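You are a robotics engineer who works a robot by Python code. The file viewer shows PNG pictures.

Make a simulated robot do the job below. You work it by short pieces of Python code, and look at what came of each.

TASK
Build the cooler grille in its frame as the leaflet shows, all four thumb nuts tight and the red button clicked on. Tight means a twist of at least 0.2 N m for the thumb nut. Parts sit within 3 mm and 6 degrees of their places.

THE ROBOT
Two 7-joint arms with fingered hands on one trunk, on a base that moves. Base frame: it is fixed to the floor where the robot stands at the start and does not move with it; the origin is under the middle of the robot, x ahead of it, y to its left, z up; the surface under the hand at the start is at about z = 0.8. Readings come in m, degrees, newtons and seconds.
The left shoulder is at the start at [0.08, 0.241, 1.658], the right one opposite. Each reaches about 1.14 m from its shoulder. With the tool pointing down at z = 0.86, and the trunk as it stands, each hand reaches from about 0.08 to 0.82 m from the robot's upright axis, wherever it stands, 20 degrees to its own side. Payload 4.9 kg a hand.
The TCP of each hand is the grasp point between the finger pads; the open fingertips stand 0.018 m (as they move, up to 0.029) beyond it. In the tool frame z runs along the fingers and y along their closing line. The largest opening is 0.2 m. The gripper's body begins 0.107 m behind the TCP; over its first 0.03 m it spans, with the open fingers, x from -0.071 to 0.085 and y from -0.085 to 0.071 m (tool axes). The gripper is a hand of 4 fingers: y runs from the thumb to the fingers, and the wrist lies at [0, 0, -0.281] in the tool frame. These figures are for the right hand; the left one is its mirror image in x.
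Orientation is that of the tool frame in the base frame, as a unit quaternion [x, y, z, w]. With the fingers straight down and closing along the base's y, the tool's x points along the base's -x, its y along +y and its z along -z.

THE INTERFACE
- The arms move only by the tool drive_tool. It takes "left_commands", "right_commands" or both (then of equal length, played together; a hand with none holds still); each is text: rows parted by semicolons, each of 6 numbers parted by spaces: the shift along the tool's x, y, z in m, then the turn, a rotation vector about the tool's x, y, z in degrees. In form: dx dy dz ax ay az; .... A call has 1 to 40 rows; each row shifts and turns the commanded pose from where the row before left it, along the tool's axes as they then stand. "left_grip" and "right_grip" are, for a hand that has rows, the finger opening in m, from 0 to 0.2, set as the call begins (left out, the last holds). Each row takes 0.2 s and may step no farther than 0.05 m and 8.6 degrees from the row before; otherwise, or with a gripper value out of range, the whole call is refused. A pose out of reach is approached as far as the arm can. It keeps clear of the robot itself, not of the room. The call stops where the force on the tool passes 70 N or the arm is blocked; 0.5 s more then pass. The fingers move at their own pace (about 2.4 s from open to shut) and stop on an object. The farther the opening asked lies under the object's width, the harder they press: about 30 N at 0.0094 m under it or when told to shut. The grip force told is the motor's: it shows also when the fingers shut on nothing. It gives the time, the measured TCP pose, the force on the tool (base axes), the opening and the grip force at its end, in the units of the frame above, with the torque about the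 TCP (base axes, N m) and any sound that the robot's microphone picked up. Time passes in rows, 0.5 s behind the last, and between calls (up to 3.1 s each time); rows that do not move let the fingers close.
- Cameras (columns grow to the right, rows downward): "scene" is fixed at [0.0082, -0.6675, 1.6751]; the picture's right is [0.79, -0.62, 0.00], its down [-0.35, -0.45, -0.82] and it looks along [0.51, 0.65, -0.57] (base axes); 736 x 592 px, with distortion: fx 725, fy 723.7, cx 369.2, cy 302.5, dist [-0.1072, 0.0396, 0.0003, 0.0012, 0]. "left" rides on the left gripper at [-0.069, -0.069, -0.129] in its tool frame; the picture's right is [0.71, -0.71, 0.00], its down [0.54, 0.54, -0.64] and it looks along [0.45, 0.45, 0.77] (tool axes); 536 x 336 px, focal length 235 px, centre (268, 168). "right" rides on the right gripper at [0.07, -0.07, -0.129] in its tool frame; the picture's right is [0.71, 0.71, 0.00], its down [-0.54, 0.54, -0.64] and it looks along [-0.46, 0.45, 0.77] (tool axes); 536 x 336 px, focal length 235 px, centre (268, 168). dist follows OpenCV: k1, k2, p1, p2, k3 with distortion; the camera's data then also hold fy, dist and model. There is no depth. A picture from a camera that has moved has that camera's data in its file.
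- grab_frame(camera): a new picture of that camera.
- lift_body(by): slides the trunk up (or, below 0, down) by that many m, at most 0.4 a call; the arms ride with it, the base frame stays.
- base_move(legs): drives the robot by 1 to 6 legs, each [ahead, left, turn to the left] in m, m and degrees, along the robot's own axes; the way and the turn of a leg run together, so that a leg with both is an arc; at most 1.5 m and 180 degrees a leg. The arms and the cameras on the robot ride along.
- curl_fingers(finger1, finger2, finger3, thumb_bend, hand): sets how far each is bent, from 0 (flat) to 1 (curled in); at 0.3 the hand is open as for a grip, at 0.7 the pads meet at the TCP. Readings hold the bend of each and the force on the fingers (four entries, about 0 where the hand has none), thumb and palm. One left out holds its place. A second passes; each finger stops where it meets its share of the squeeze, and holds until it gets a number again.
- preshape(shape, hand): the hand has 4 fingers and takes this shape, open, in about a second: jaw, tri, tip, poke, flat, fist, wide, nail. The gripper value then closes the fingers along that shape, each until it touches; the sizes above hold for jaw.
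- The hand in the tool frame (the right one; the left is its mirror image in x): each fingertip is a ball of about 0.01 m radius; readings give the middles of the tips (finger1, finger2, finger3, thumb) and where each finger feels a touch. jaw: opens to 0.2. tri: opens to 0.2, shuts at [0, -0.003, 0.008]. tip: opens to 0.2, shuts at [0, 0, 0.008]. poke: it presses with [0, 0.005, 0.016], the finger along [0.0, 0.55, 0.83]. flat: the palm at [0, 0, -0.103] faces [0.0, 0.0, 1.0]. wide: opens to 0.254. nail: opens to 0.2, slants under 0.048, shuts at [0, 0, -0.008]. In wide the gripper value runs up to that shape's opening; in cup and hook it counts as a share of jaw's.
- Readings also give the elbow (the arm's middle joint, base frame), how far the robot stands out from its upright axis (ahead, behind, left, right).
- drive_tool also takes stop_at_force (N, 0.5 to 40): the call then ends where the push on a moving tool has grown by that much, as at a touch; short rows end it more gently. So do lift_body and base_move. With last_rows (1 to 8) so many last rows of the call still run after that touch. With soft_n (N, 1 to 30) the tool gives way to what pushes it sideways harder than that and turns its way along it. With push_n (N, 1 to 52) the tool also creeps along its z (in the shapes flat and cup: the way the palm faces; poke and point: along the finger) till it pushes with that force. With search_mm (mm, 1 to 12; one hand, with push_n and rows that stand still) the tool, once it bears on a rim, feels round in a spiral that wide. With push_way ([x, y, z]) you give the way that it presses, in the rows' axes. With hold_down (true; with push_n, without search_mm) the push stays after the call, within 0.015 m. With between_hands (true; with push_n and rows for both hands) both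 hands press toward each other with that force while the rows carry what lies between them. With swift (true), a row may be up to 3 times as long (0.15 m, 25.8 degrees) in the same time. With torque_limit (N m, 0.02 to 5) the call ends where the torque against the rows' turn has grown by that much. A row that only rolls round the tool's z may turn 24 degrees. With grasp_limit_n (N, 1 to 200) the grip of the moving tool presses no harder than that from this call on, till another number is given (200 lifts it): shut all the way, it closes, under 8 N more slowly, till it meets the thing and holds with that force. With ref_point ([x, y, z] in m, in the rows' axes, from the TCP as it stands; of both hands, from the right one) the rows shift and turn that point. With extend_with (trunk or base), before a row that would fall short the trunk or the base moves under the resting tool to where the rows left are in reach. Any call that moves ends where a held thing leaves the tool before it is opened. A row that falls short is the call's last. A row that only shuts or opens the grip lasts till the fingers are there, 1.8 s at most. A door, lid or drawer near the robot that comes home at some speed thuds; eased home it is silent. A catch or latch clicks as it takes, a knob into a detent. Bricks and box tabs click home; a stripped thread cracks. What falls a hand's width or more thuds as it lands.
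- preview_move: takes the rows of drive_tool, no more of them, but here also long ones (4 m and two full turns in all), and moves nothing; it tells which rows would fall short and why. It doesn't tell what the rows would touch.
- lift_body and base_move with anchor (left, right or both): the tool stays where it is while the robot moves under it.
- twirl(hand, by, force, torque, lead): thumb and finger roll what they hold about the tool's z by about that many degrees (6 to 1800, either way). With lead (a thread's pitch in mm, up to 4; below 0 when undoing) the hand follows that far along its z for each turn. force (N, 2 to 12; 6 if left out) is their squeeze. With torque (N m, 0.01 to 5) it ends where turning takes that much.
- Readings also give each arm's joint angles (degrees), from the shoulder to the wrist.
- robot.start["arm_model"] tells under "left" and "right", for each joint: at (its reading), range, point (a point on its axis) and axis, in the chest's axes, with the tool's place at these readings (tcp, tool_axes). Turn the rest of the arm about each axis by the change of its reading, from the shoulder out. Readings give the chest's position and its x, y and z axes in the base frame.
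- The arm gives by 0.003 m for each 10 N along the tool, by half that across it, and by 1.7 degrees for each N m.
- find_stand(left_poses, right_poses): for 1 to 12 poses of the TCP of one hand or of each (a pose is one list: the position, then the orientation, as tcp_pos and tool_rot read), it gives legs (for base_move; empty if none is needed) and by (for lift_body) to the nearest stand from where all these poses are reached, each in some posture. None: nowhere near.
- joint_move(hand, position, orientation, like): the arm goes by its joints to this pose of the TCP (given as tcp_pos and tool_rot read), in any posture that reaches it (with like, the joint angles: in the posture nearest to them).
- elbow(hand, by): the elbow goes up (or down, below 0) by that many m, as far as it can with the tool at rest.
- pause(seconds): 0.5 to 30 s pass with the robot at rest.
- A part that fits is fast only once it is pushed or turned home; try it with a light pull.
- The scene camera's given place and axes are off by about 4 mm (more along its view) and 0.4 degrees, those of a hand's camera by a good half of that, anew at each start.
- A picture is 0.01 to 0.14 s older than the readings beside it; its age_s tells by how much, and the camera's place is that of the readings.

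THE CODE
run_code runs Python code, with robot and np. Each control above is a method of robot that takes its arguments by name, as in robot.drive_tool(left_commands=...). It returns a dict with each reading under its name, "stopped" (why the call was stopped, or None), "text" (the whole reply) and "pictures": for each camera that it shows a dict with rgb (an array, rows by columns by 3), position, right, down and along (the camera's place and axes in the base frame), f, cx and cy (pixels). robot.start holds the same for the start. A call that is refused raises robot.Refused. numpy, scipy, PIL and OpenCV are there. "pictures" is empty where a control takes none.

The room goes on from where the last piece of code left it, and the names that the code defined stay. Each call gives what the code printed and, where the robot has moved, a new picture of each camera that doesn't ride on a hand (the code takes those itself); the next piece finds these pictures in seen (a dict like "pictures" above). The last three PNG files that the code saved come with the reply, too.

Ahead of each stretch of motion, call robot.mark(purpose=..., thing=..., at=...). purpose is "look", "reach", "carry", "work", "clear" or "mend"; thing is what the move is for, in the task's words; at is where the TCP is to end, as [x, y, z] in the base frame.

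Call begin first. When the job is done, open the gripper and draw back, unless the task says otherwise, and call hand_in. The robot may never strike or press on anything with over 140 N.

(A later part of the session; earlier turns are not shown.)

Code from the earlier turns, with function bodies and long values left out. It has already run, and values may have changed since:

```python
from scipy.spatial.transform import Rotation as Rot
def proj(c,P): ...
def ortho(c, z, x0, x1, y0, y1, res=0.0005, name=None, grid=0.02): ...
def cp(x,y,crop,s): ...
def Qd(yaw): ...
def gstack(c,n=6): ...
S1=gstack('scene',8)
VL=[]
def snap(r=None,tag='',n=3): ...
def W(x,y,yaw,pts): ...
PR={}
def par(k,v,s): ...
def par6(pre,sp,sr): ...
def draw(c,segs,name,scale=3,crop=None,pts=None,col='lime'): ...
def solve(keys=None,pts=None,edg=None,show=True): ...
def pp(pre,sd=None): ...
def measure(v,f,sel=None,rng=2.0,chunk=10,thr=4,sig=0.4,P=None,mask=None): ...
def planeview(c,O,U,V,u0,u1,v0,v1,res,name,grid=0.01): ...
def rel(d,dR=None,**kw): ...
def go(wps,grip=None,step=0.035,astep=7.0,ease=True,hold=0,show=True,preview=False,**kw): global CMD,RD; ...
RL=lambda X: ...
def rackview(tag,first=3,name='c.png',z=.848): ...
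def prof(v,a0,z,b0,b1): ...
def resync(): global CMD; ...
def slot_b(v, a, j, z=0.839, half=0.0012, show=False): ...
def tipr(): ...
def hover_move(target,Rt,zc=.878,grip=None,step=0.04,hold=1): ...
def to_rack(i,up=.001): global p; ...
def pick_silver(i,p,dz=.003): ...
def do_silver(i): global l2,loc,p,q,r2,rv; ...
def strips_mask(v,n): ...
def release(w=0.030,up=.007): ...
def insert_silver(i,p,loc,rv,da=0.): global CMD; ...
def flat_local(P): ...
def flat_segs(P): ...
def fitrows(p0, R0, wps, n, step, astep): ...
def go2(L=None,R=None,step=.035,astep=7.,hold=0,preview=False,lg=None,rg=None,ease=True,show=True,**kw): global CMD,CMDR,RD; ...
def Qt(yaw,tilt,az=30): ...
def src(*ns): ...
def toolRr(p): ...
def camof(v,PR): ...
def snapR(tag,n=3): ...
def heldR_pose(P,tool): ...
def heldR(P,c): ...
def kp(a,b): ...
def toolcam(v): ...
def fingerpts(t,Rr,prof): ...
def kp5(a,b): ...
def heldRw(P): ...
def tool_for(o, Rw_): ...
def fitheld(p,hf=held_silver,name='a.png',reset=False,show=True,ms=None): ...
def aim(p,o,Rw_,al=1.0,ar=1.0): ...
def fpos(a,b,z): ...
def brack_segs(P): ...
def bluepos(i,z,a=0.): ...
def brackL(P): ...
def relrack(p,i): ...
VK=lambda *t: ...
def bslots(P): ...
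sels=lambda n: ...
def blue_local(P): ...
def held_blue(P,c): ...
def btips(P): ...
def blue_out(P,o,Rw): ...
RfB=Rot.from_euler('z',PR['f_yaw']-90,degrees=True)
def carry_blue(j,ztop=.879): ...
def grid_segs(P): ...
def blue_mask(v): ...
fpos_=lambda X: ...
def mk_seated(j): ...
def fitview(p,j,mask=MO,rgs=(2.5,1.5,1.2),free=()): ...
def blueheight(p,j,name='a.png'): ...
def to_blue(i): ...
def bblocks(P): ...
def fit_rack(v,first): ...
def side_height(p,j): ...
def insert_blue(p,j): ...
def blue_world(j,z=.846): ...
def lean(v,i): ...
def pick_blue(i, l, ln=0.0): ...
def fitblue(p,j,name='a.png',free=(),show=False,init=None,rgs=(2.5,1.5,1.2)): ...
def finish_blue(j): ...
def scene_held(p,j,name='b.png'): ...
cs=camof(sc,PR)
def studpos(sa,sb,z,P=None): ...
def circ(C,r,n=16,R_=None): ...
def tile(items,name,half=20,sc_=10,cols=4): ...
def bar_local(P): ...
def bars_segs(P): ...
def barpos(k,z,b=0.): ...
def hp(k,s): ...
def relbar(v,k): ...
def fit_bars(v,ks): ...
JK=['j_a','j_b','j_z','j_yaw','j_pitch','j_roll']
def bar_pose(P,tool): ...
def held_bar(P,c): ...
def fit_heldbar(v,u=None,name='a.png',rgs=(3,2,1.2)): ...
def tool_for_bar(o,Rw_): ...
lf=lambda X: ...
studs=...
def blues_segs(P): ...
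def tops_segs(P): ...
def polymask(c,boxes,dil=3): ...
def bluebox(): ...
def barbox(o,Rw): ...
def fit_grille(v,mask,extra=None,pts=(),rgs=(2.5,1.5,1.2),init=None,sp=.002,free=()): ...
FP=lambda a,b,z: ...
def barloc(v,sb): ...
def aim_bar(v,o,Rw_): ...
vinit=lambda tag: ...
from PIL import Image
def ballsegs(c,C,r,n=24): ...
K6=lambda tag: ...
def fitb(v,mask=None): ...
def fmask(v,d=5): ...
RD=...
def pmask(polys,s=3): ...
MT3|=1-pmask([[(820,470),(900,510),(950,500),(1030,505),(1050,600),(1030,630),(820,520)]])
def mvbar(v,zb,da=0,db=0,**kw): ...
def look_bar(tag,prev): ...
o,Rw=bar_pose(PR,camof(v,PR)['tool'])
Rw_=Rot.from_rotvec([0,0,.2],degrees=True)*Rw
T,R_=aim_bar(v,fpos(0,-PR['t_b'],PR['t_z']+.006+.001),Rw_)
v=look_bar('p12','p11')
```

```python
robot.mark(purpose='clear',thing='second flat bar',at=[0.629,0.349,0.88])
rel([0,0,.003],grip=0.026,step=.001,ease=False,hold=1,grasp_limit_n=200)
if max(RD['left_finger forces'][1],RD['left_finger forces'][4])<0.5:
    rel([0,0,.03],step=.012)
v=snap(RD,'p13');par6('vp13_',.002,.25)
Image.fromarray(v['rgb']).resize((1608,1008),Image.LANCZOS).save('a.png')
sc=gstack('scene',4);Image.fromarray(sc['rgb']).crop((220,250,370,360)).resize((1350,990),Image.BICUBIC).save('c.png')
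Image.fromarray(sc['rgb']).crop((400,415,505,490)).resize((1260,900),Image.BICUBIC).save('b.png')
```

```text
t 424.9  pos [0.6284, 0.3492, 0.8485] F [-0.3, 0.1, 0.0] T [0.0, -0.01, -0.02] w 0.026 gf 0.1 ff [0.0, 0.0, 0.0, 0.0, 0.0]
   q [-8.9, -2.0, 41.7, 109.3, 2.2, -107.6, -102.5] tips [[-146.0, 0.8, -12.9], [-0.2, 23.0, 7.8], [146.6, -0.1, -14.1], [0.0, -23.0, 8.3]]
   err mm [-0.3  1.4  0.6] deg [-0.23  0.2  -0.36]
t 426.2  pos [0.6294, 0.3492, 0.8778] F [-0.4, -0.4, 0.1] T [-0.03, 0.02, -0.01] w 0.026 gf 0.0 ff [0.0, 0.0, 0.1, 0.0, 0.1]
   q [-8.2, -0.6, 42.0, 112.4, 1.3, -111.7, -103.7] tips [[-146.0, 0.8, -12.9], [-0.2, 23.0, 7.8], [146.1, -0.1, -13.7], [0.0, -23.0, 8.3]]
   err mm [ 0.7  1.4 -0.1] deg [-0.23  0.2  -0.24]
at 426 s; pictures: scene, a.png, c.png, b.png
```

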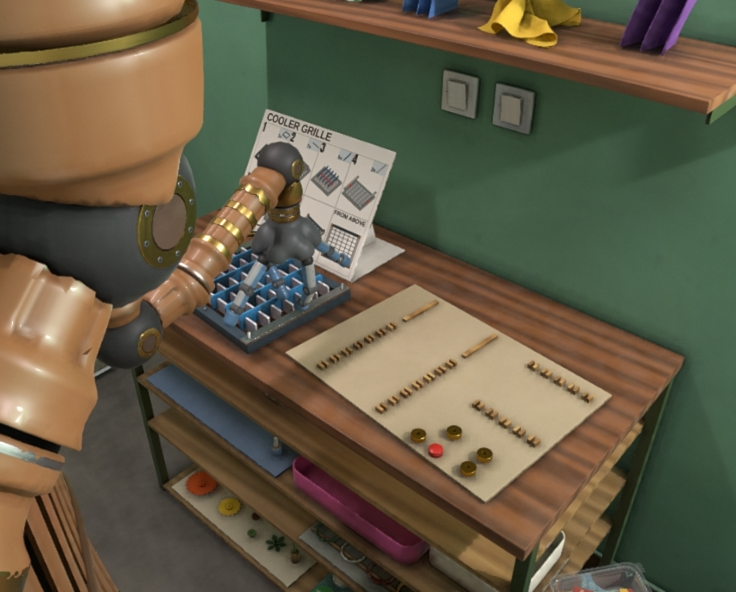

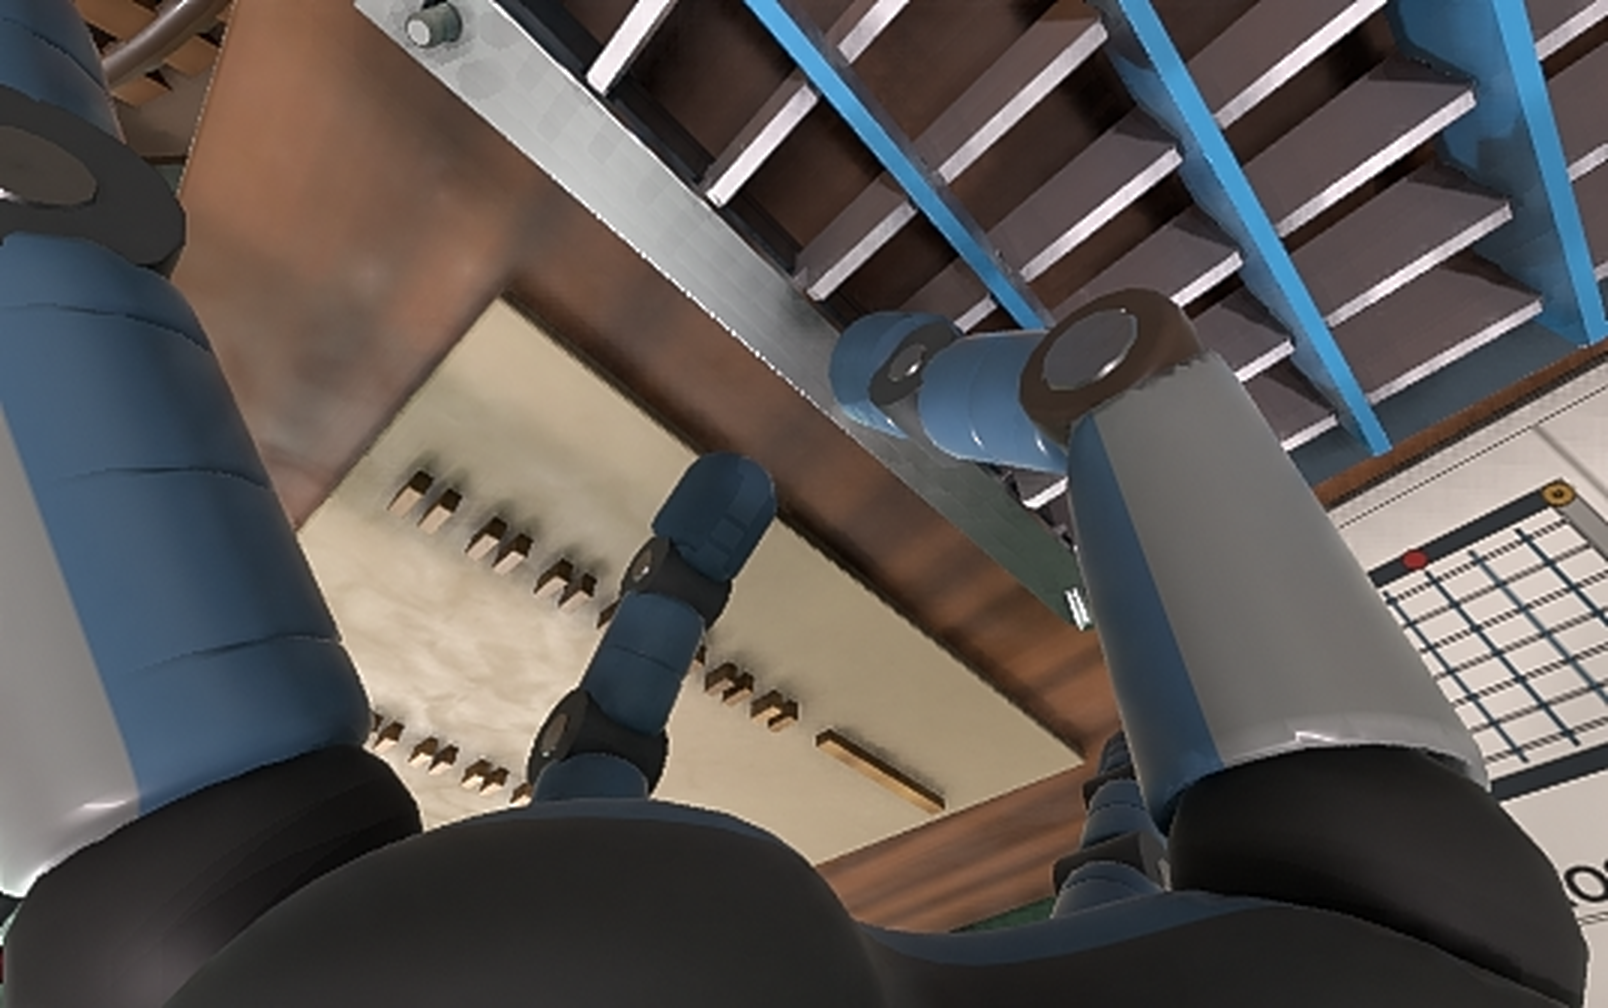

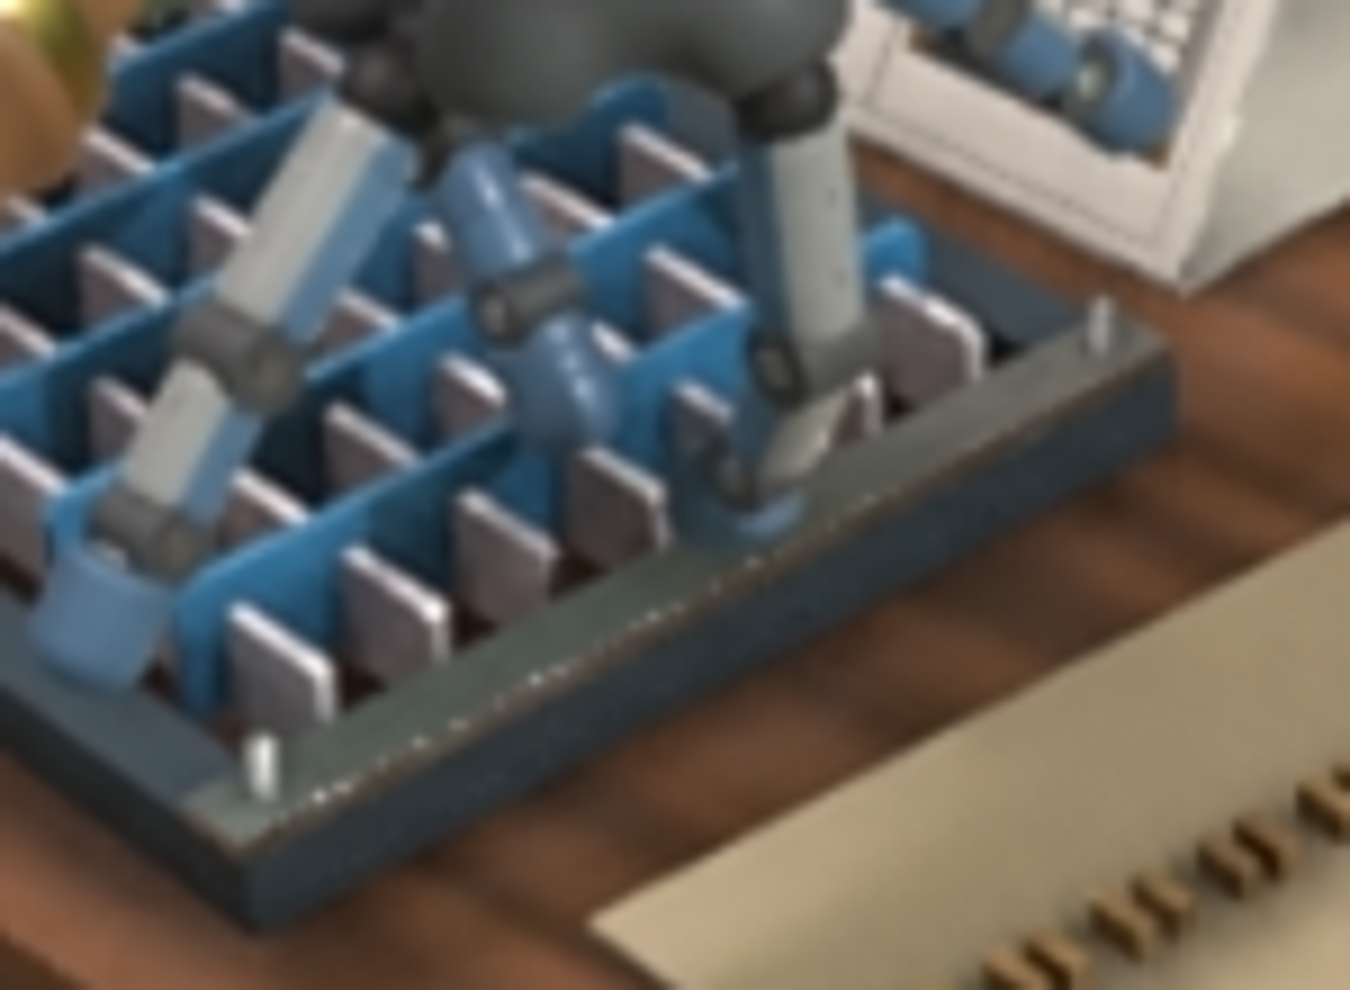

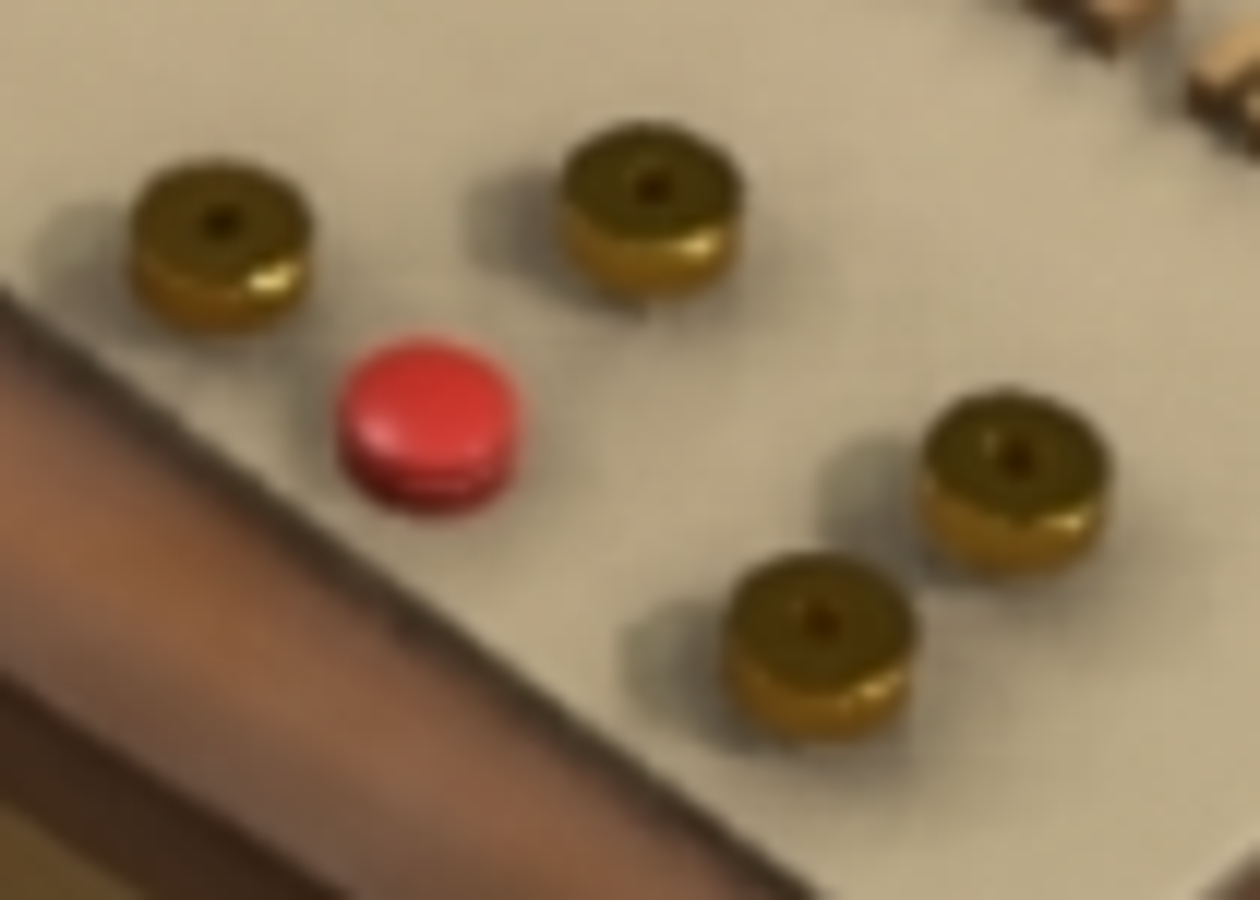

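```python
O=np.array([.731,.826,.801]);U=np.array([.808-.731,.412-.826,0]);U/=np.linalg.norm(U);V=np.array([.983*.556,.183*.556,1]);V/=np.linalg.norm(V)
best=[]
ctr=O+U*.10+V*.08
for p in VL:
    try: c=camof(p,PR)
    except Exception as e: continue
    u=proj(c,ctr)
    if 20<u[0]<516 and 10<u[1]<326: best.append((np.linalg.norm(c['position']-ctr),p['tag'],u.round(0),p))
best.sort(key=lambda x:x[0]);print([(round(b[0],2),b[1],b[2]) for b in best[:25]])
planeview(camof(S1,PR) if 'cal' in S1 else cs,O,U,V,-.01,.43,-.01,.32,.0004,'a.png',grid=.05)
ims=[planeview(camof(b[3],PR),O,U,V,-.01,.27,-.01,.17,.0005,None,grid=.05) for b in best[:40:5]]
I=Image.new('RGB',(560*3,360*3))
for i,m in enumerate(ims): I.paste(m,(560*(i%3),360*(i//3)))
I.save('b.png')
```

```text
[(np.float64(0.28), 'n16', array([489., 271.])), (np.float64(0.28), 'n15', array([487., 273.])), (np.float64(0.28), 'n14', array([485., 268.])), (np.float64(0.28), 'n13', array([480., 267.])), (np.float64(0.29), 'n11', array([474., 260.])), (np.float64(0.29), 'n12', array([476., 258.])), (np.float64(0.32), 'b7', array([374., 294.])), (np.float64(0.33), 'b8', array([370., 285.])), (np.float64(0.33), 'b6', array([369., 278.])), (np.float64(0.33), 'b5', array([371., 273.])), (np.float64(0.34), 'e3_82', array([422., 297.])), (np.float64(0.34), 'f3_83', array([418., 287.])), (np.float64(0.34), 'd3_81', array([415., 286.])), (np.float64(0.35), 'p3_5_53', array([166., 319.])), (np.float64(0.35), 'c3_80', array([410., 270.])), (np.float64(0.35), 'p2_5_52', array([173., 301.])), (np.float64(0.36), 'p1_5', array([170., 300.])), (np.float64(0.36), 'p3_4_49', array([138., 321.])), (np.float64(0.36), 'p2_4_48', array([144., 302.])), (np.float64(0.37), 'p1_4', array([146., 300.])), (np.float64(0.37), 'e2_89', array([459., 294.])),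 (np.float64(0.37), 'f2_90', array([453., 284.])), (np.float64(0.37), 'd2_88', array([453., 280.])), (np.float64(0.37), 'p4_3', array([110., 321.])), (np.float64(0.38), 'p3_3_44', array([113., 316.]))]
at 426 s; pictures: a.png, b.png
```

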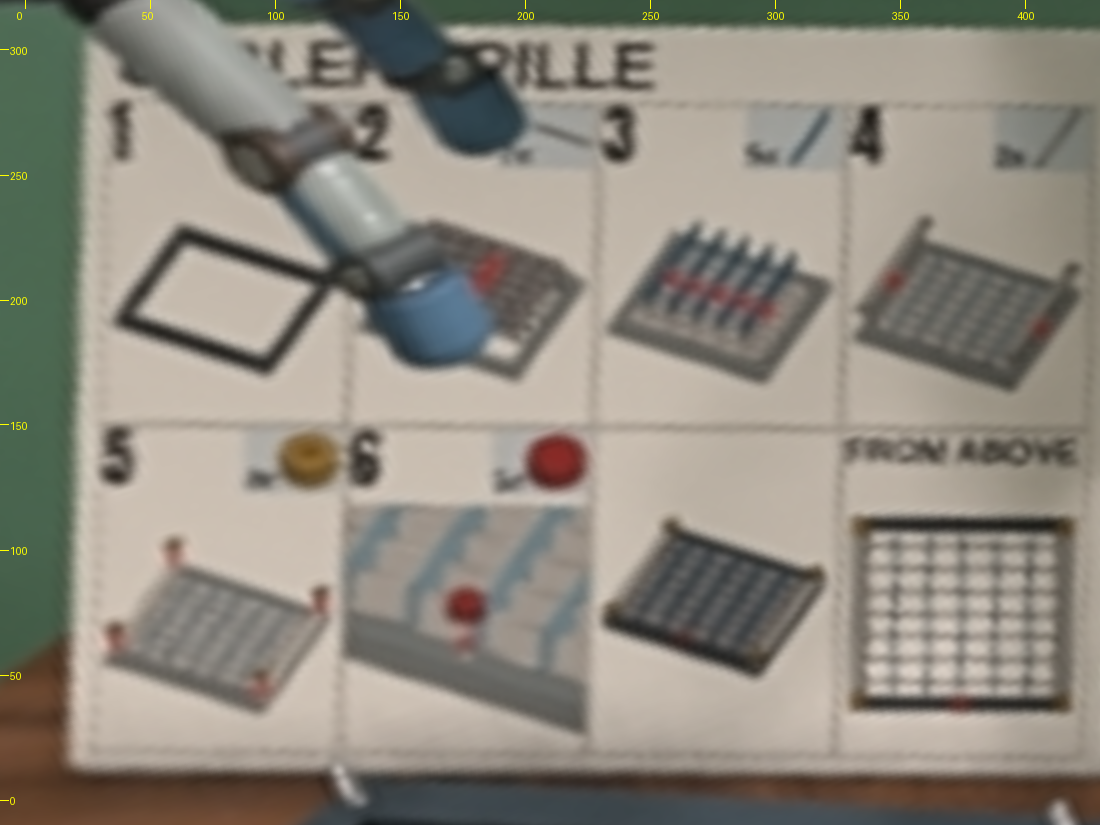

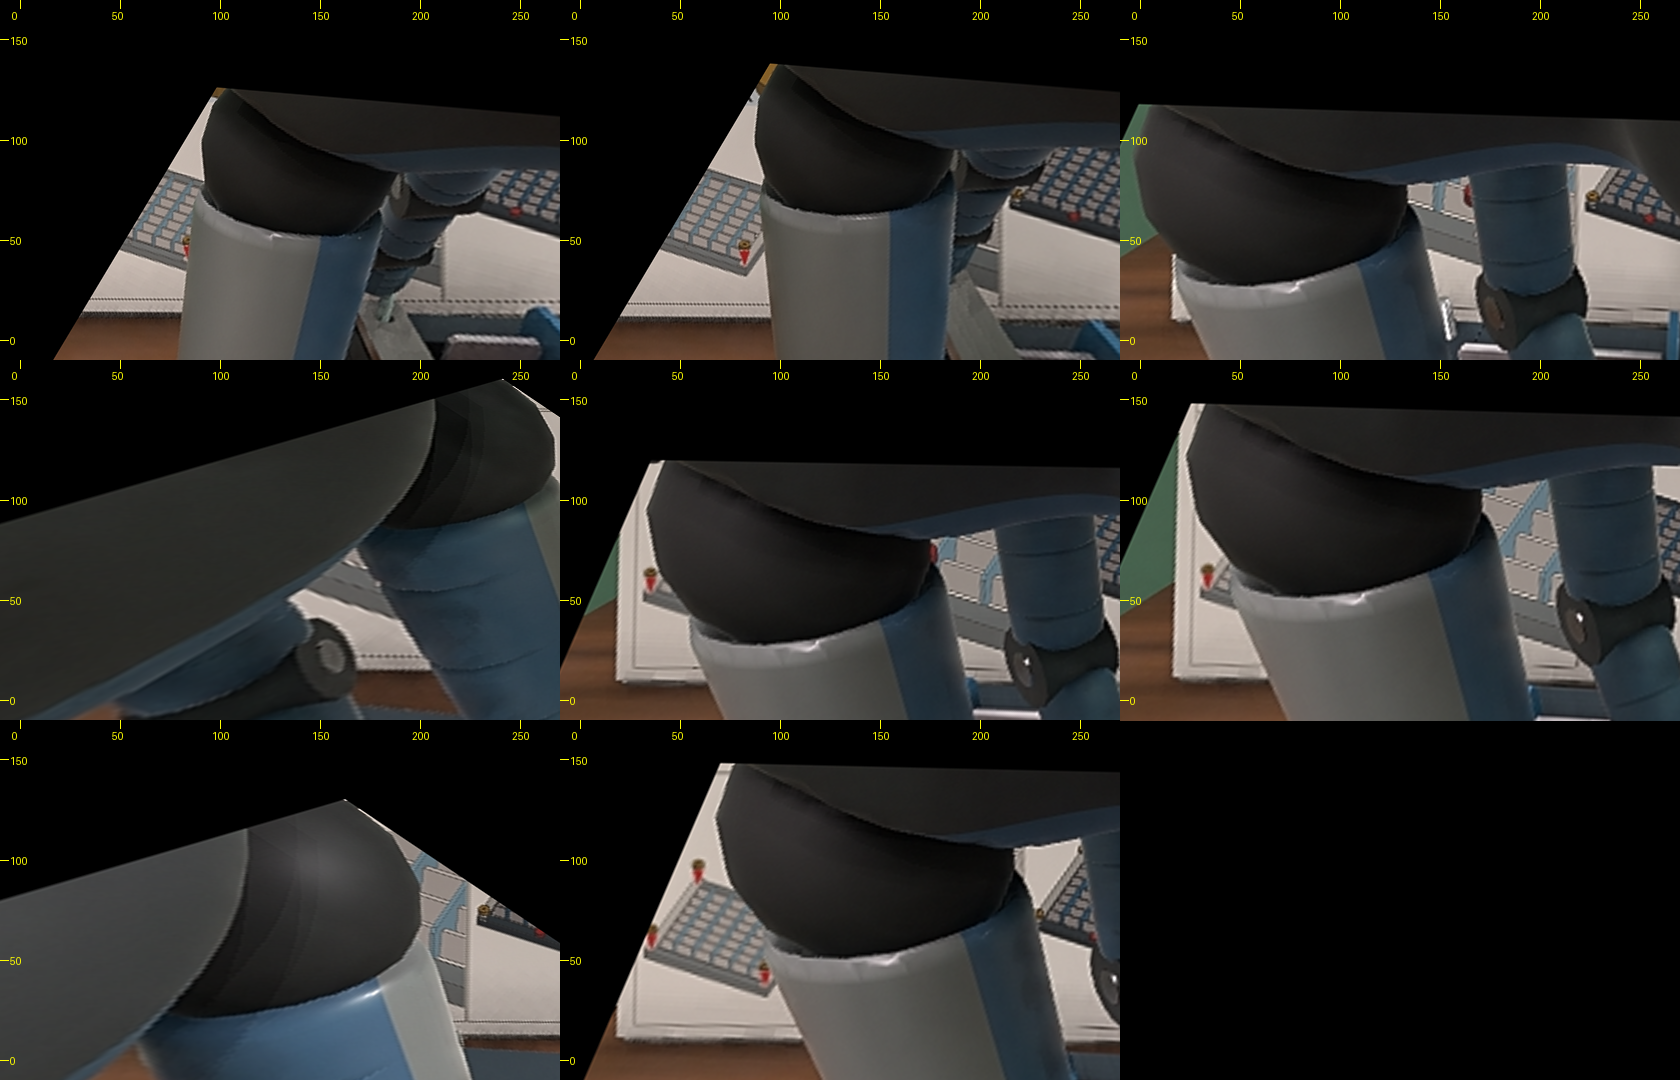

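```python
sc=gstack('scene',6);sc['cal']='sc';c=camof(sc,PR);SC2=sc
ortho(c,0.823,0.45,0.83,-0.25,0.14,res=.0004,name='a.png')
NU=[np.array(x) for x in((0.611,-0.052),(0.662,-0.084),(0.664,-0.152),(0.623,-0.157))]
wps=[(np.array([0.62,0.10,0.875]),Qd(-130)),(np.r_[NU[0],0.856],Qd(-110))]
go(wps,preview=True)
```

```text
every row is in reach
left fingertips at the last pose, as now bent (base frame): [[0.561, -0.188, 0.869], [0.633, -0.059, 0.848], [0.662, 0.086, 0.869], [0.59, -0.043, 0.848]]
at 426 s; pictures: scene, a.png
```

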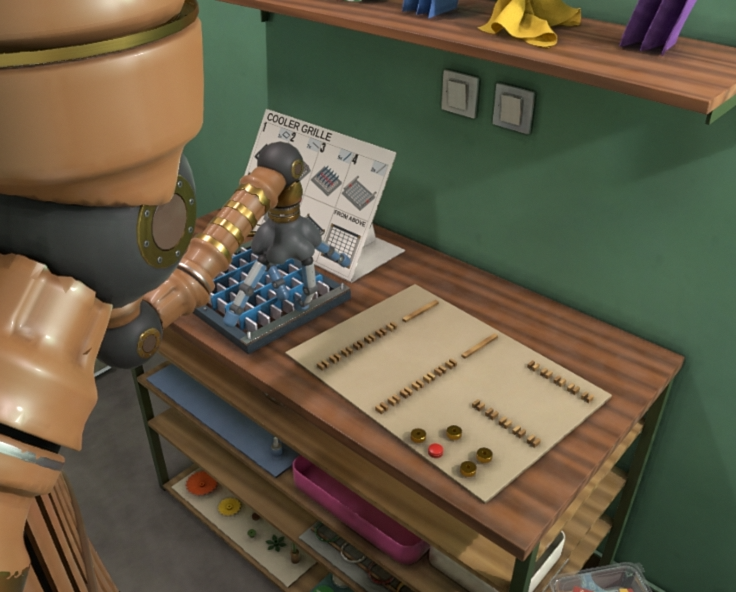

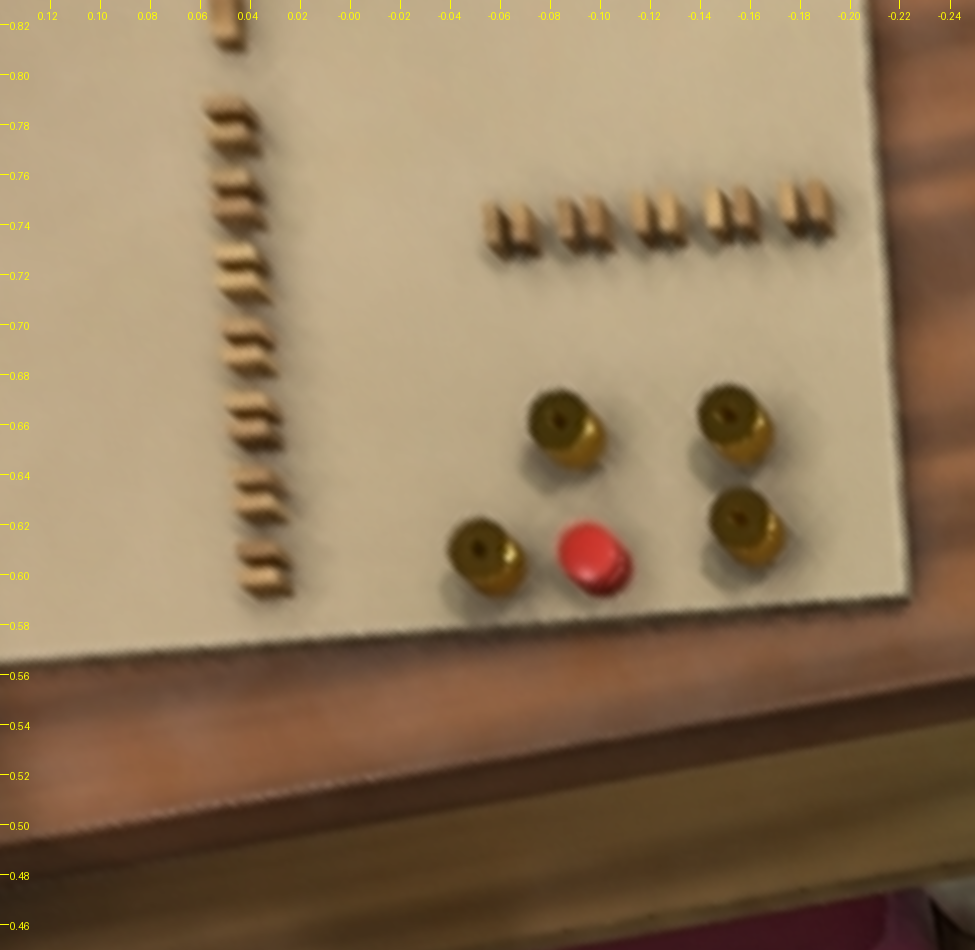

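```python
robot.mark(purpose='reach',thing='first thumb nut',at=[0.611,-0.052,0.828])
wps=[(np.array([0.62,0.08,0.876]),Qd(-122)),(np.r_[NU[0]+[0,.001],0.854],Qd(-104))]
go(wps,grip=0.040,step=.04)
v=snap(RD,'q1');par6('vq1_',.001,.1)
Image.fromarray(v['rgb']).resize((1608,1008),Image.LANCZOS).save('a.png')
Image.fromarray(v['rgb']).crop((210,70,390,200)).resize((1440,1040),Image.BICUBIC).save('b.png')
```

```text
t 429.1  pos [0.6116, -0.0511, 0.856] F [-0.1, 0.5, -0.1] T [0.02, -0.03, 0.0] w 0.039 gf 0.1 ff [0.0, 0.0, 0.1, 0.0, 0.0]
   q [-27.3, 2.1, 8.3, 106.4, -0.3, -108.4, 17.8] tips [[-146.0, 0.8, -12.9], [-0.2, 30.1, 7.8], [146.1, -0.1, -13.7], [-0.4, -28.9, 7.8]]
   err mm [ 0.6 -0.1  2. ] deg [0.09 0.07 0.03]
at 429 s; pictures: scene, a.png, b.png
```

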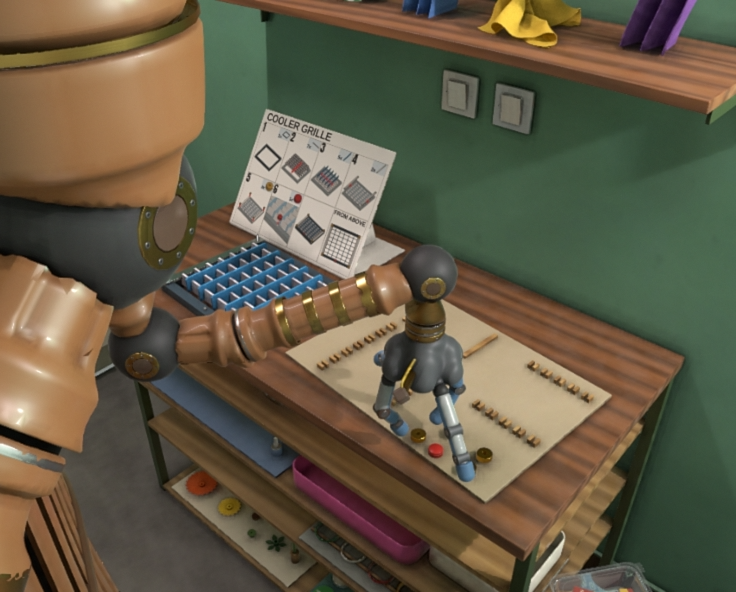

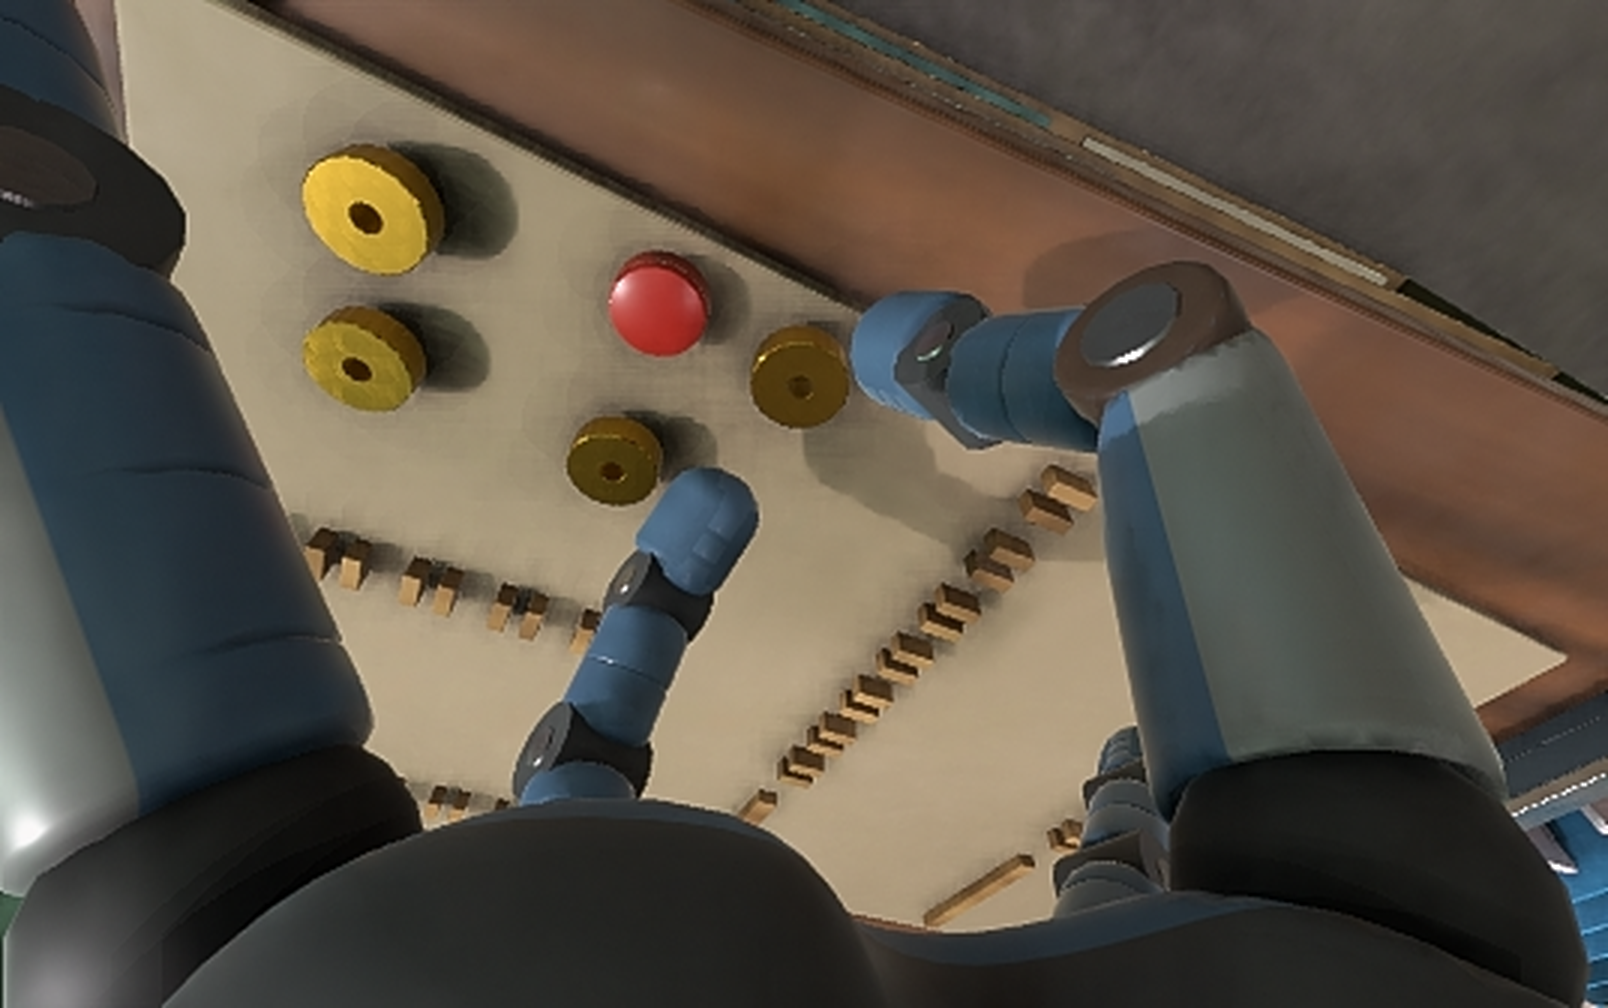

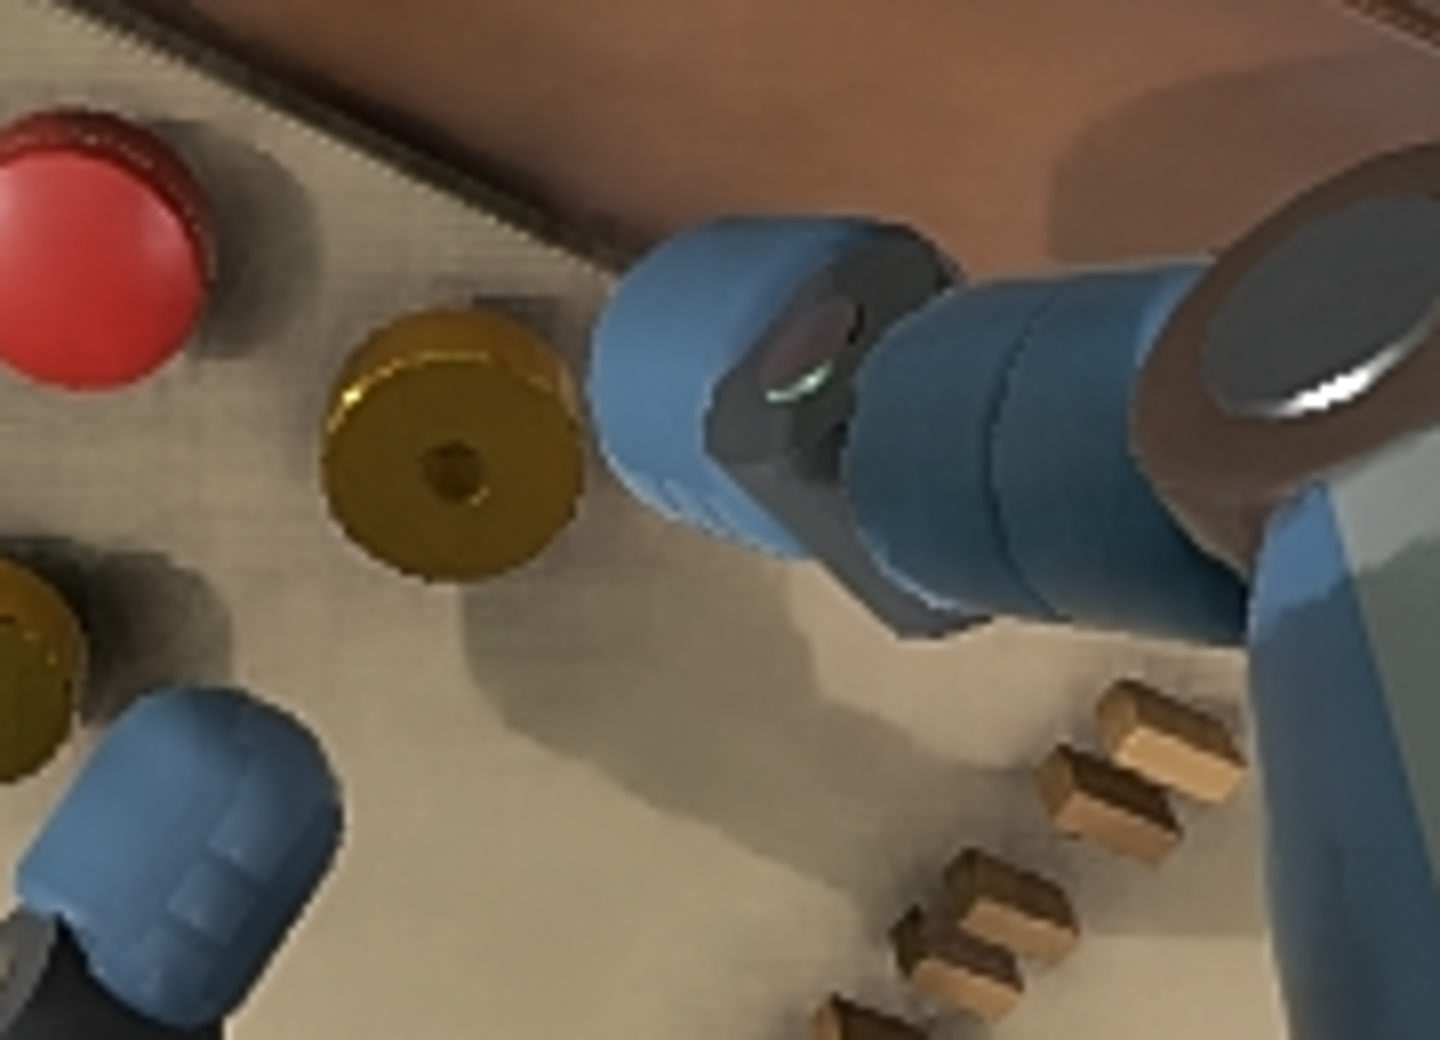

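```python
for i,p in enumerate(NU): par('u%d_x'%i,p[0],.004);par('u%d_y'%i,p[1],.004);PR['u%d_x'%i],PR['u%d_y'%i]=p
for k,x,s in(('u_R',.0125,.002),('u_z',.823,.003),('u_h',.011,.003),('u_r',.003,.001),('bt_x',.6135,.004),('bt_y',-.0926,.004),('bt_R',.0115,.002),('bt_z',.818,.004),('bt_z0',.8073,.0008)): par(k,x,s);PR[k]=x
def cyl(c,o,Rw,R,h,r,tag,n=20):
    # o: top centre; returns visible edges: top rim (t: far side silhouette, n: near side), lower rim, hole
    d=Rw.inv().apply(c['position']-o);a0=np.arctan2(d[1],d[0]);nm=[];sg=[]
    def arc(rad,z,a,b,m,name):
        th=a0+np.linspace(a,b,m+1);k=1+(((b-a)/m)**2)/12;Pp=o+Rw.apply(np.c_[k*rad*np.cos(th),k*rad*np.sin(th),np.full(m+1,z)])
        for i in range(m): sg.append([Pp[i],Pp[i+1]]);nm.append(name+tag)
    arc(R,0,np.pi/2,3*np.pi/2,n//2,'t');arc(R,0,-1.2,1.2,n//3,'n');arc(R,-h,-1.25,1.25,n//3,'b')
    if r: arc(r,0,0,2*np.pi,8,'h')
    return nm,sg
I3=Rot.identity();UL=[0,1,2,3]
def nuts_segs(P,c):
    nm=[];sg=[]
    for i in range(4):
        a,b=cyl(c,np.array([P['u%d_x'%i],P['u%d_y'%i],P['u_z']]),I3,P['u_R'],P['u_h'],P['u_r'],str(i));nm+=a;sg+=b
    a,b=cyl(c,np.array([P['bt_x'],P['bt_y'],P['bt_z']]),I3,P['bt_R'],P['bt_z']-P['bt_z0'],0,'B');nm+=a;sg+=b
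    return nm,np.array(sg)
nuts_segs.percam=True
UK=['u%d_%s'%(i,a) for i in range(4) for a in'xy']+['u_R','u_z','u_h','u_r','bt_x','bt_y','bt_R','bt_z','bt_z0']
up=lambda i:(lambda P:np.array([P['u%d_x'%i],P['u%d_y'%i],P['u_z']]))
pts=[(v,up(i),np.array(cp(*u,(0,0),3)),.6) for i,u in enumerate([(800,386),(612,472),(355,369),(365,217)])]
pts+=[(SC2,up(i),np.array(cp(*u,(400,415),12)),.4) for i,u in enumerate([(220,222),(652,186),(1017,457),(822,622)])]
par6('vq1_',.0007,.1)
solve(UK[:8]+['u_z']+K6('q1'),pts,[]);m=fmask(v)
for rg in(3,2,1.2):
    E=[measure(v,nuts_segs,lambda n:n[0] in'tbh',rng=rg,thr=5,mask=m,sig=.3),measure(SC2,nuts_segs,lambda n:n[0] in'tb',rng=min(rg,1.5),thr=5,sig=.4)];sd=solve(UK+K6('q1'),pts[4:],E)
pp('u',sd);pp('bt',sd);pp('vq1',sd);c=camof(v,PR);draw(c,nuts_segs(PR,c)[1],'a.png',7,(90,40,300,180),E[0][4])
c=camof(SC2,PR);draw(c,nuts_segs(PR,c)[1],'b.png',12,(400,415,505,490),E[1][4])
```

```text
pt rms 0.16
pt rms 0.15
 edge q1 nuts_segs 111 med|r| px 0.14
 edge sc nuts_segs 80 med|r| px 0.11
pt rms 0.16
 edge q1 nuts_segs 112 med|r| px 0.14
 edge sc nuts_segs 80 med|r| px 0.11
pt rms 0.16
 edge q1 nuts_segs 112 med|r| px 0.14
 edge sc nuts_segs 77 med|r| px 0.11
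u_x=0.8332  u_y=-0.1114  u_yaw=4.1968  u_pi=0.0299  u_z=0.8213(0.0005)  u_L=0.1095  u_t=0.0039  u0_b=0.0001  u0_a=0.0000  u1_b=-0.0003  u1_a=0.0000  u2_b=-0.0003  u2_a=0.0000  u3_b=0.0005  u3_a=0.0000  u4_b=-0.0014  u4_a=0.0000  u_sw=0.0024  u_Lv=0.1070  u_bk=-0.0710  u0_x=0.6114(0.0004)  u0_y=-0.0505(0.0004)  u1_x=0.6629(0.0004)  u1_y=-0.0825(0.0004)  u2_x=0.6652(0.0004)  u2_y=-0.1503(0.0003)  u3_x=0.6239(0.0004)  u3_y=-0.1549(0.0003)  u_R=0.0127(0.0001)  u_h=0.0098(0.0002)  u_r=0.0033(0.0000)
bt_x=0.6137(0.0004)  bt_y=-0.0905(0.0004)  bt_R=0.0120(0.0002)  bt_z=0.8166(0.0008)  bt_z0=0.8071(0.0006)
vq1_x=-0.0012(0.0003)  vq1_rx=-0.0201(0.0915)  vq1_y=-0.0008(0.0004)  vq1_ry=0.0040(0.0953)  vq1_z=-0.0008(0.0005)  vq1_rz=-0.0329(0.0858)
at 429 s; pictures: a.png, b.png
```

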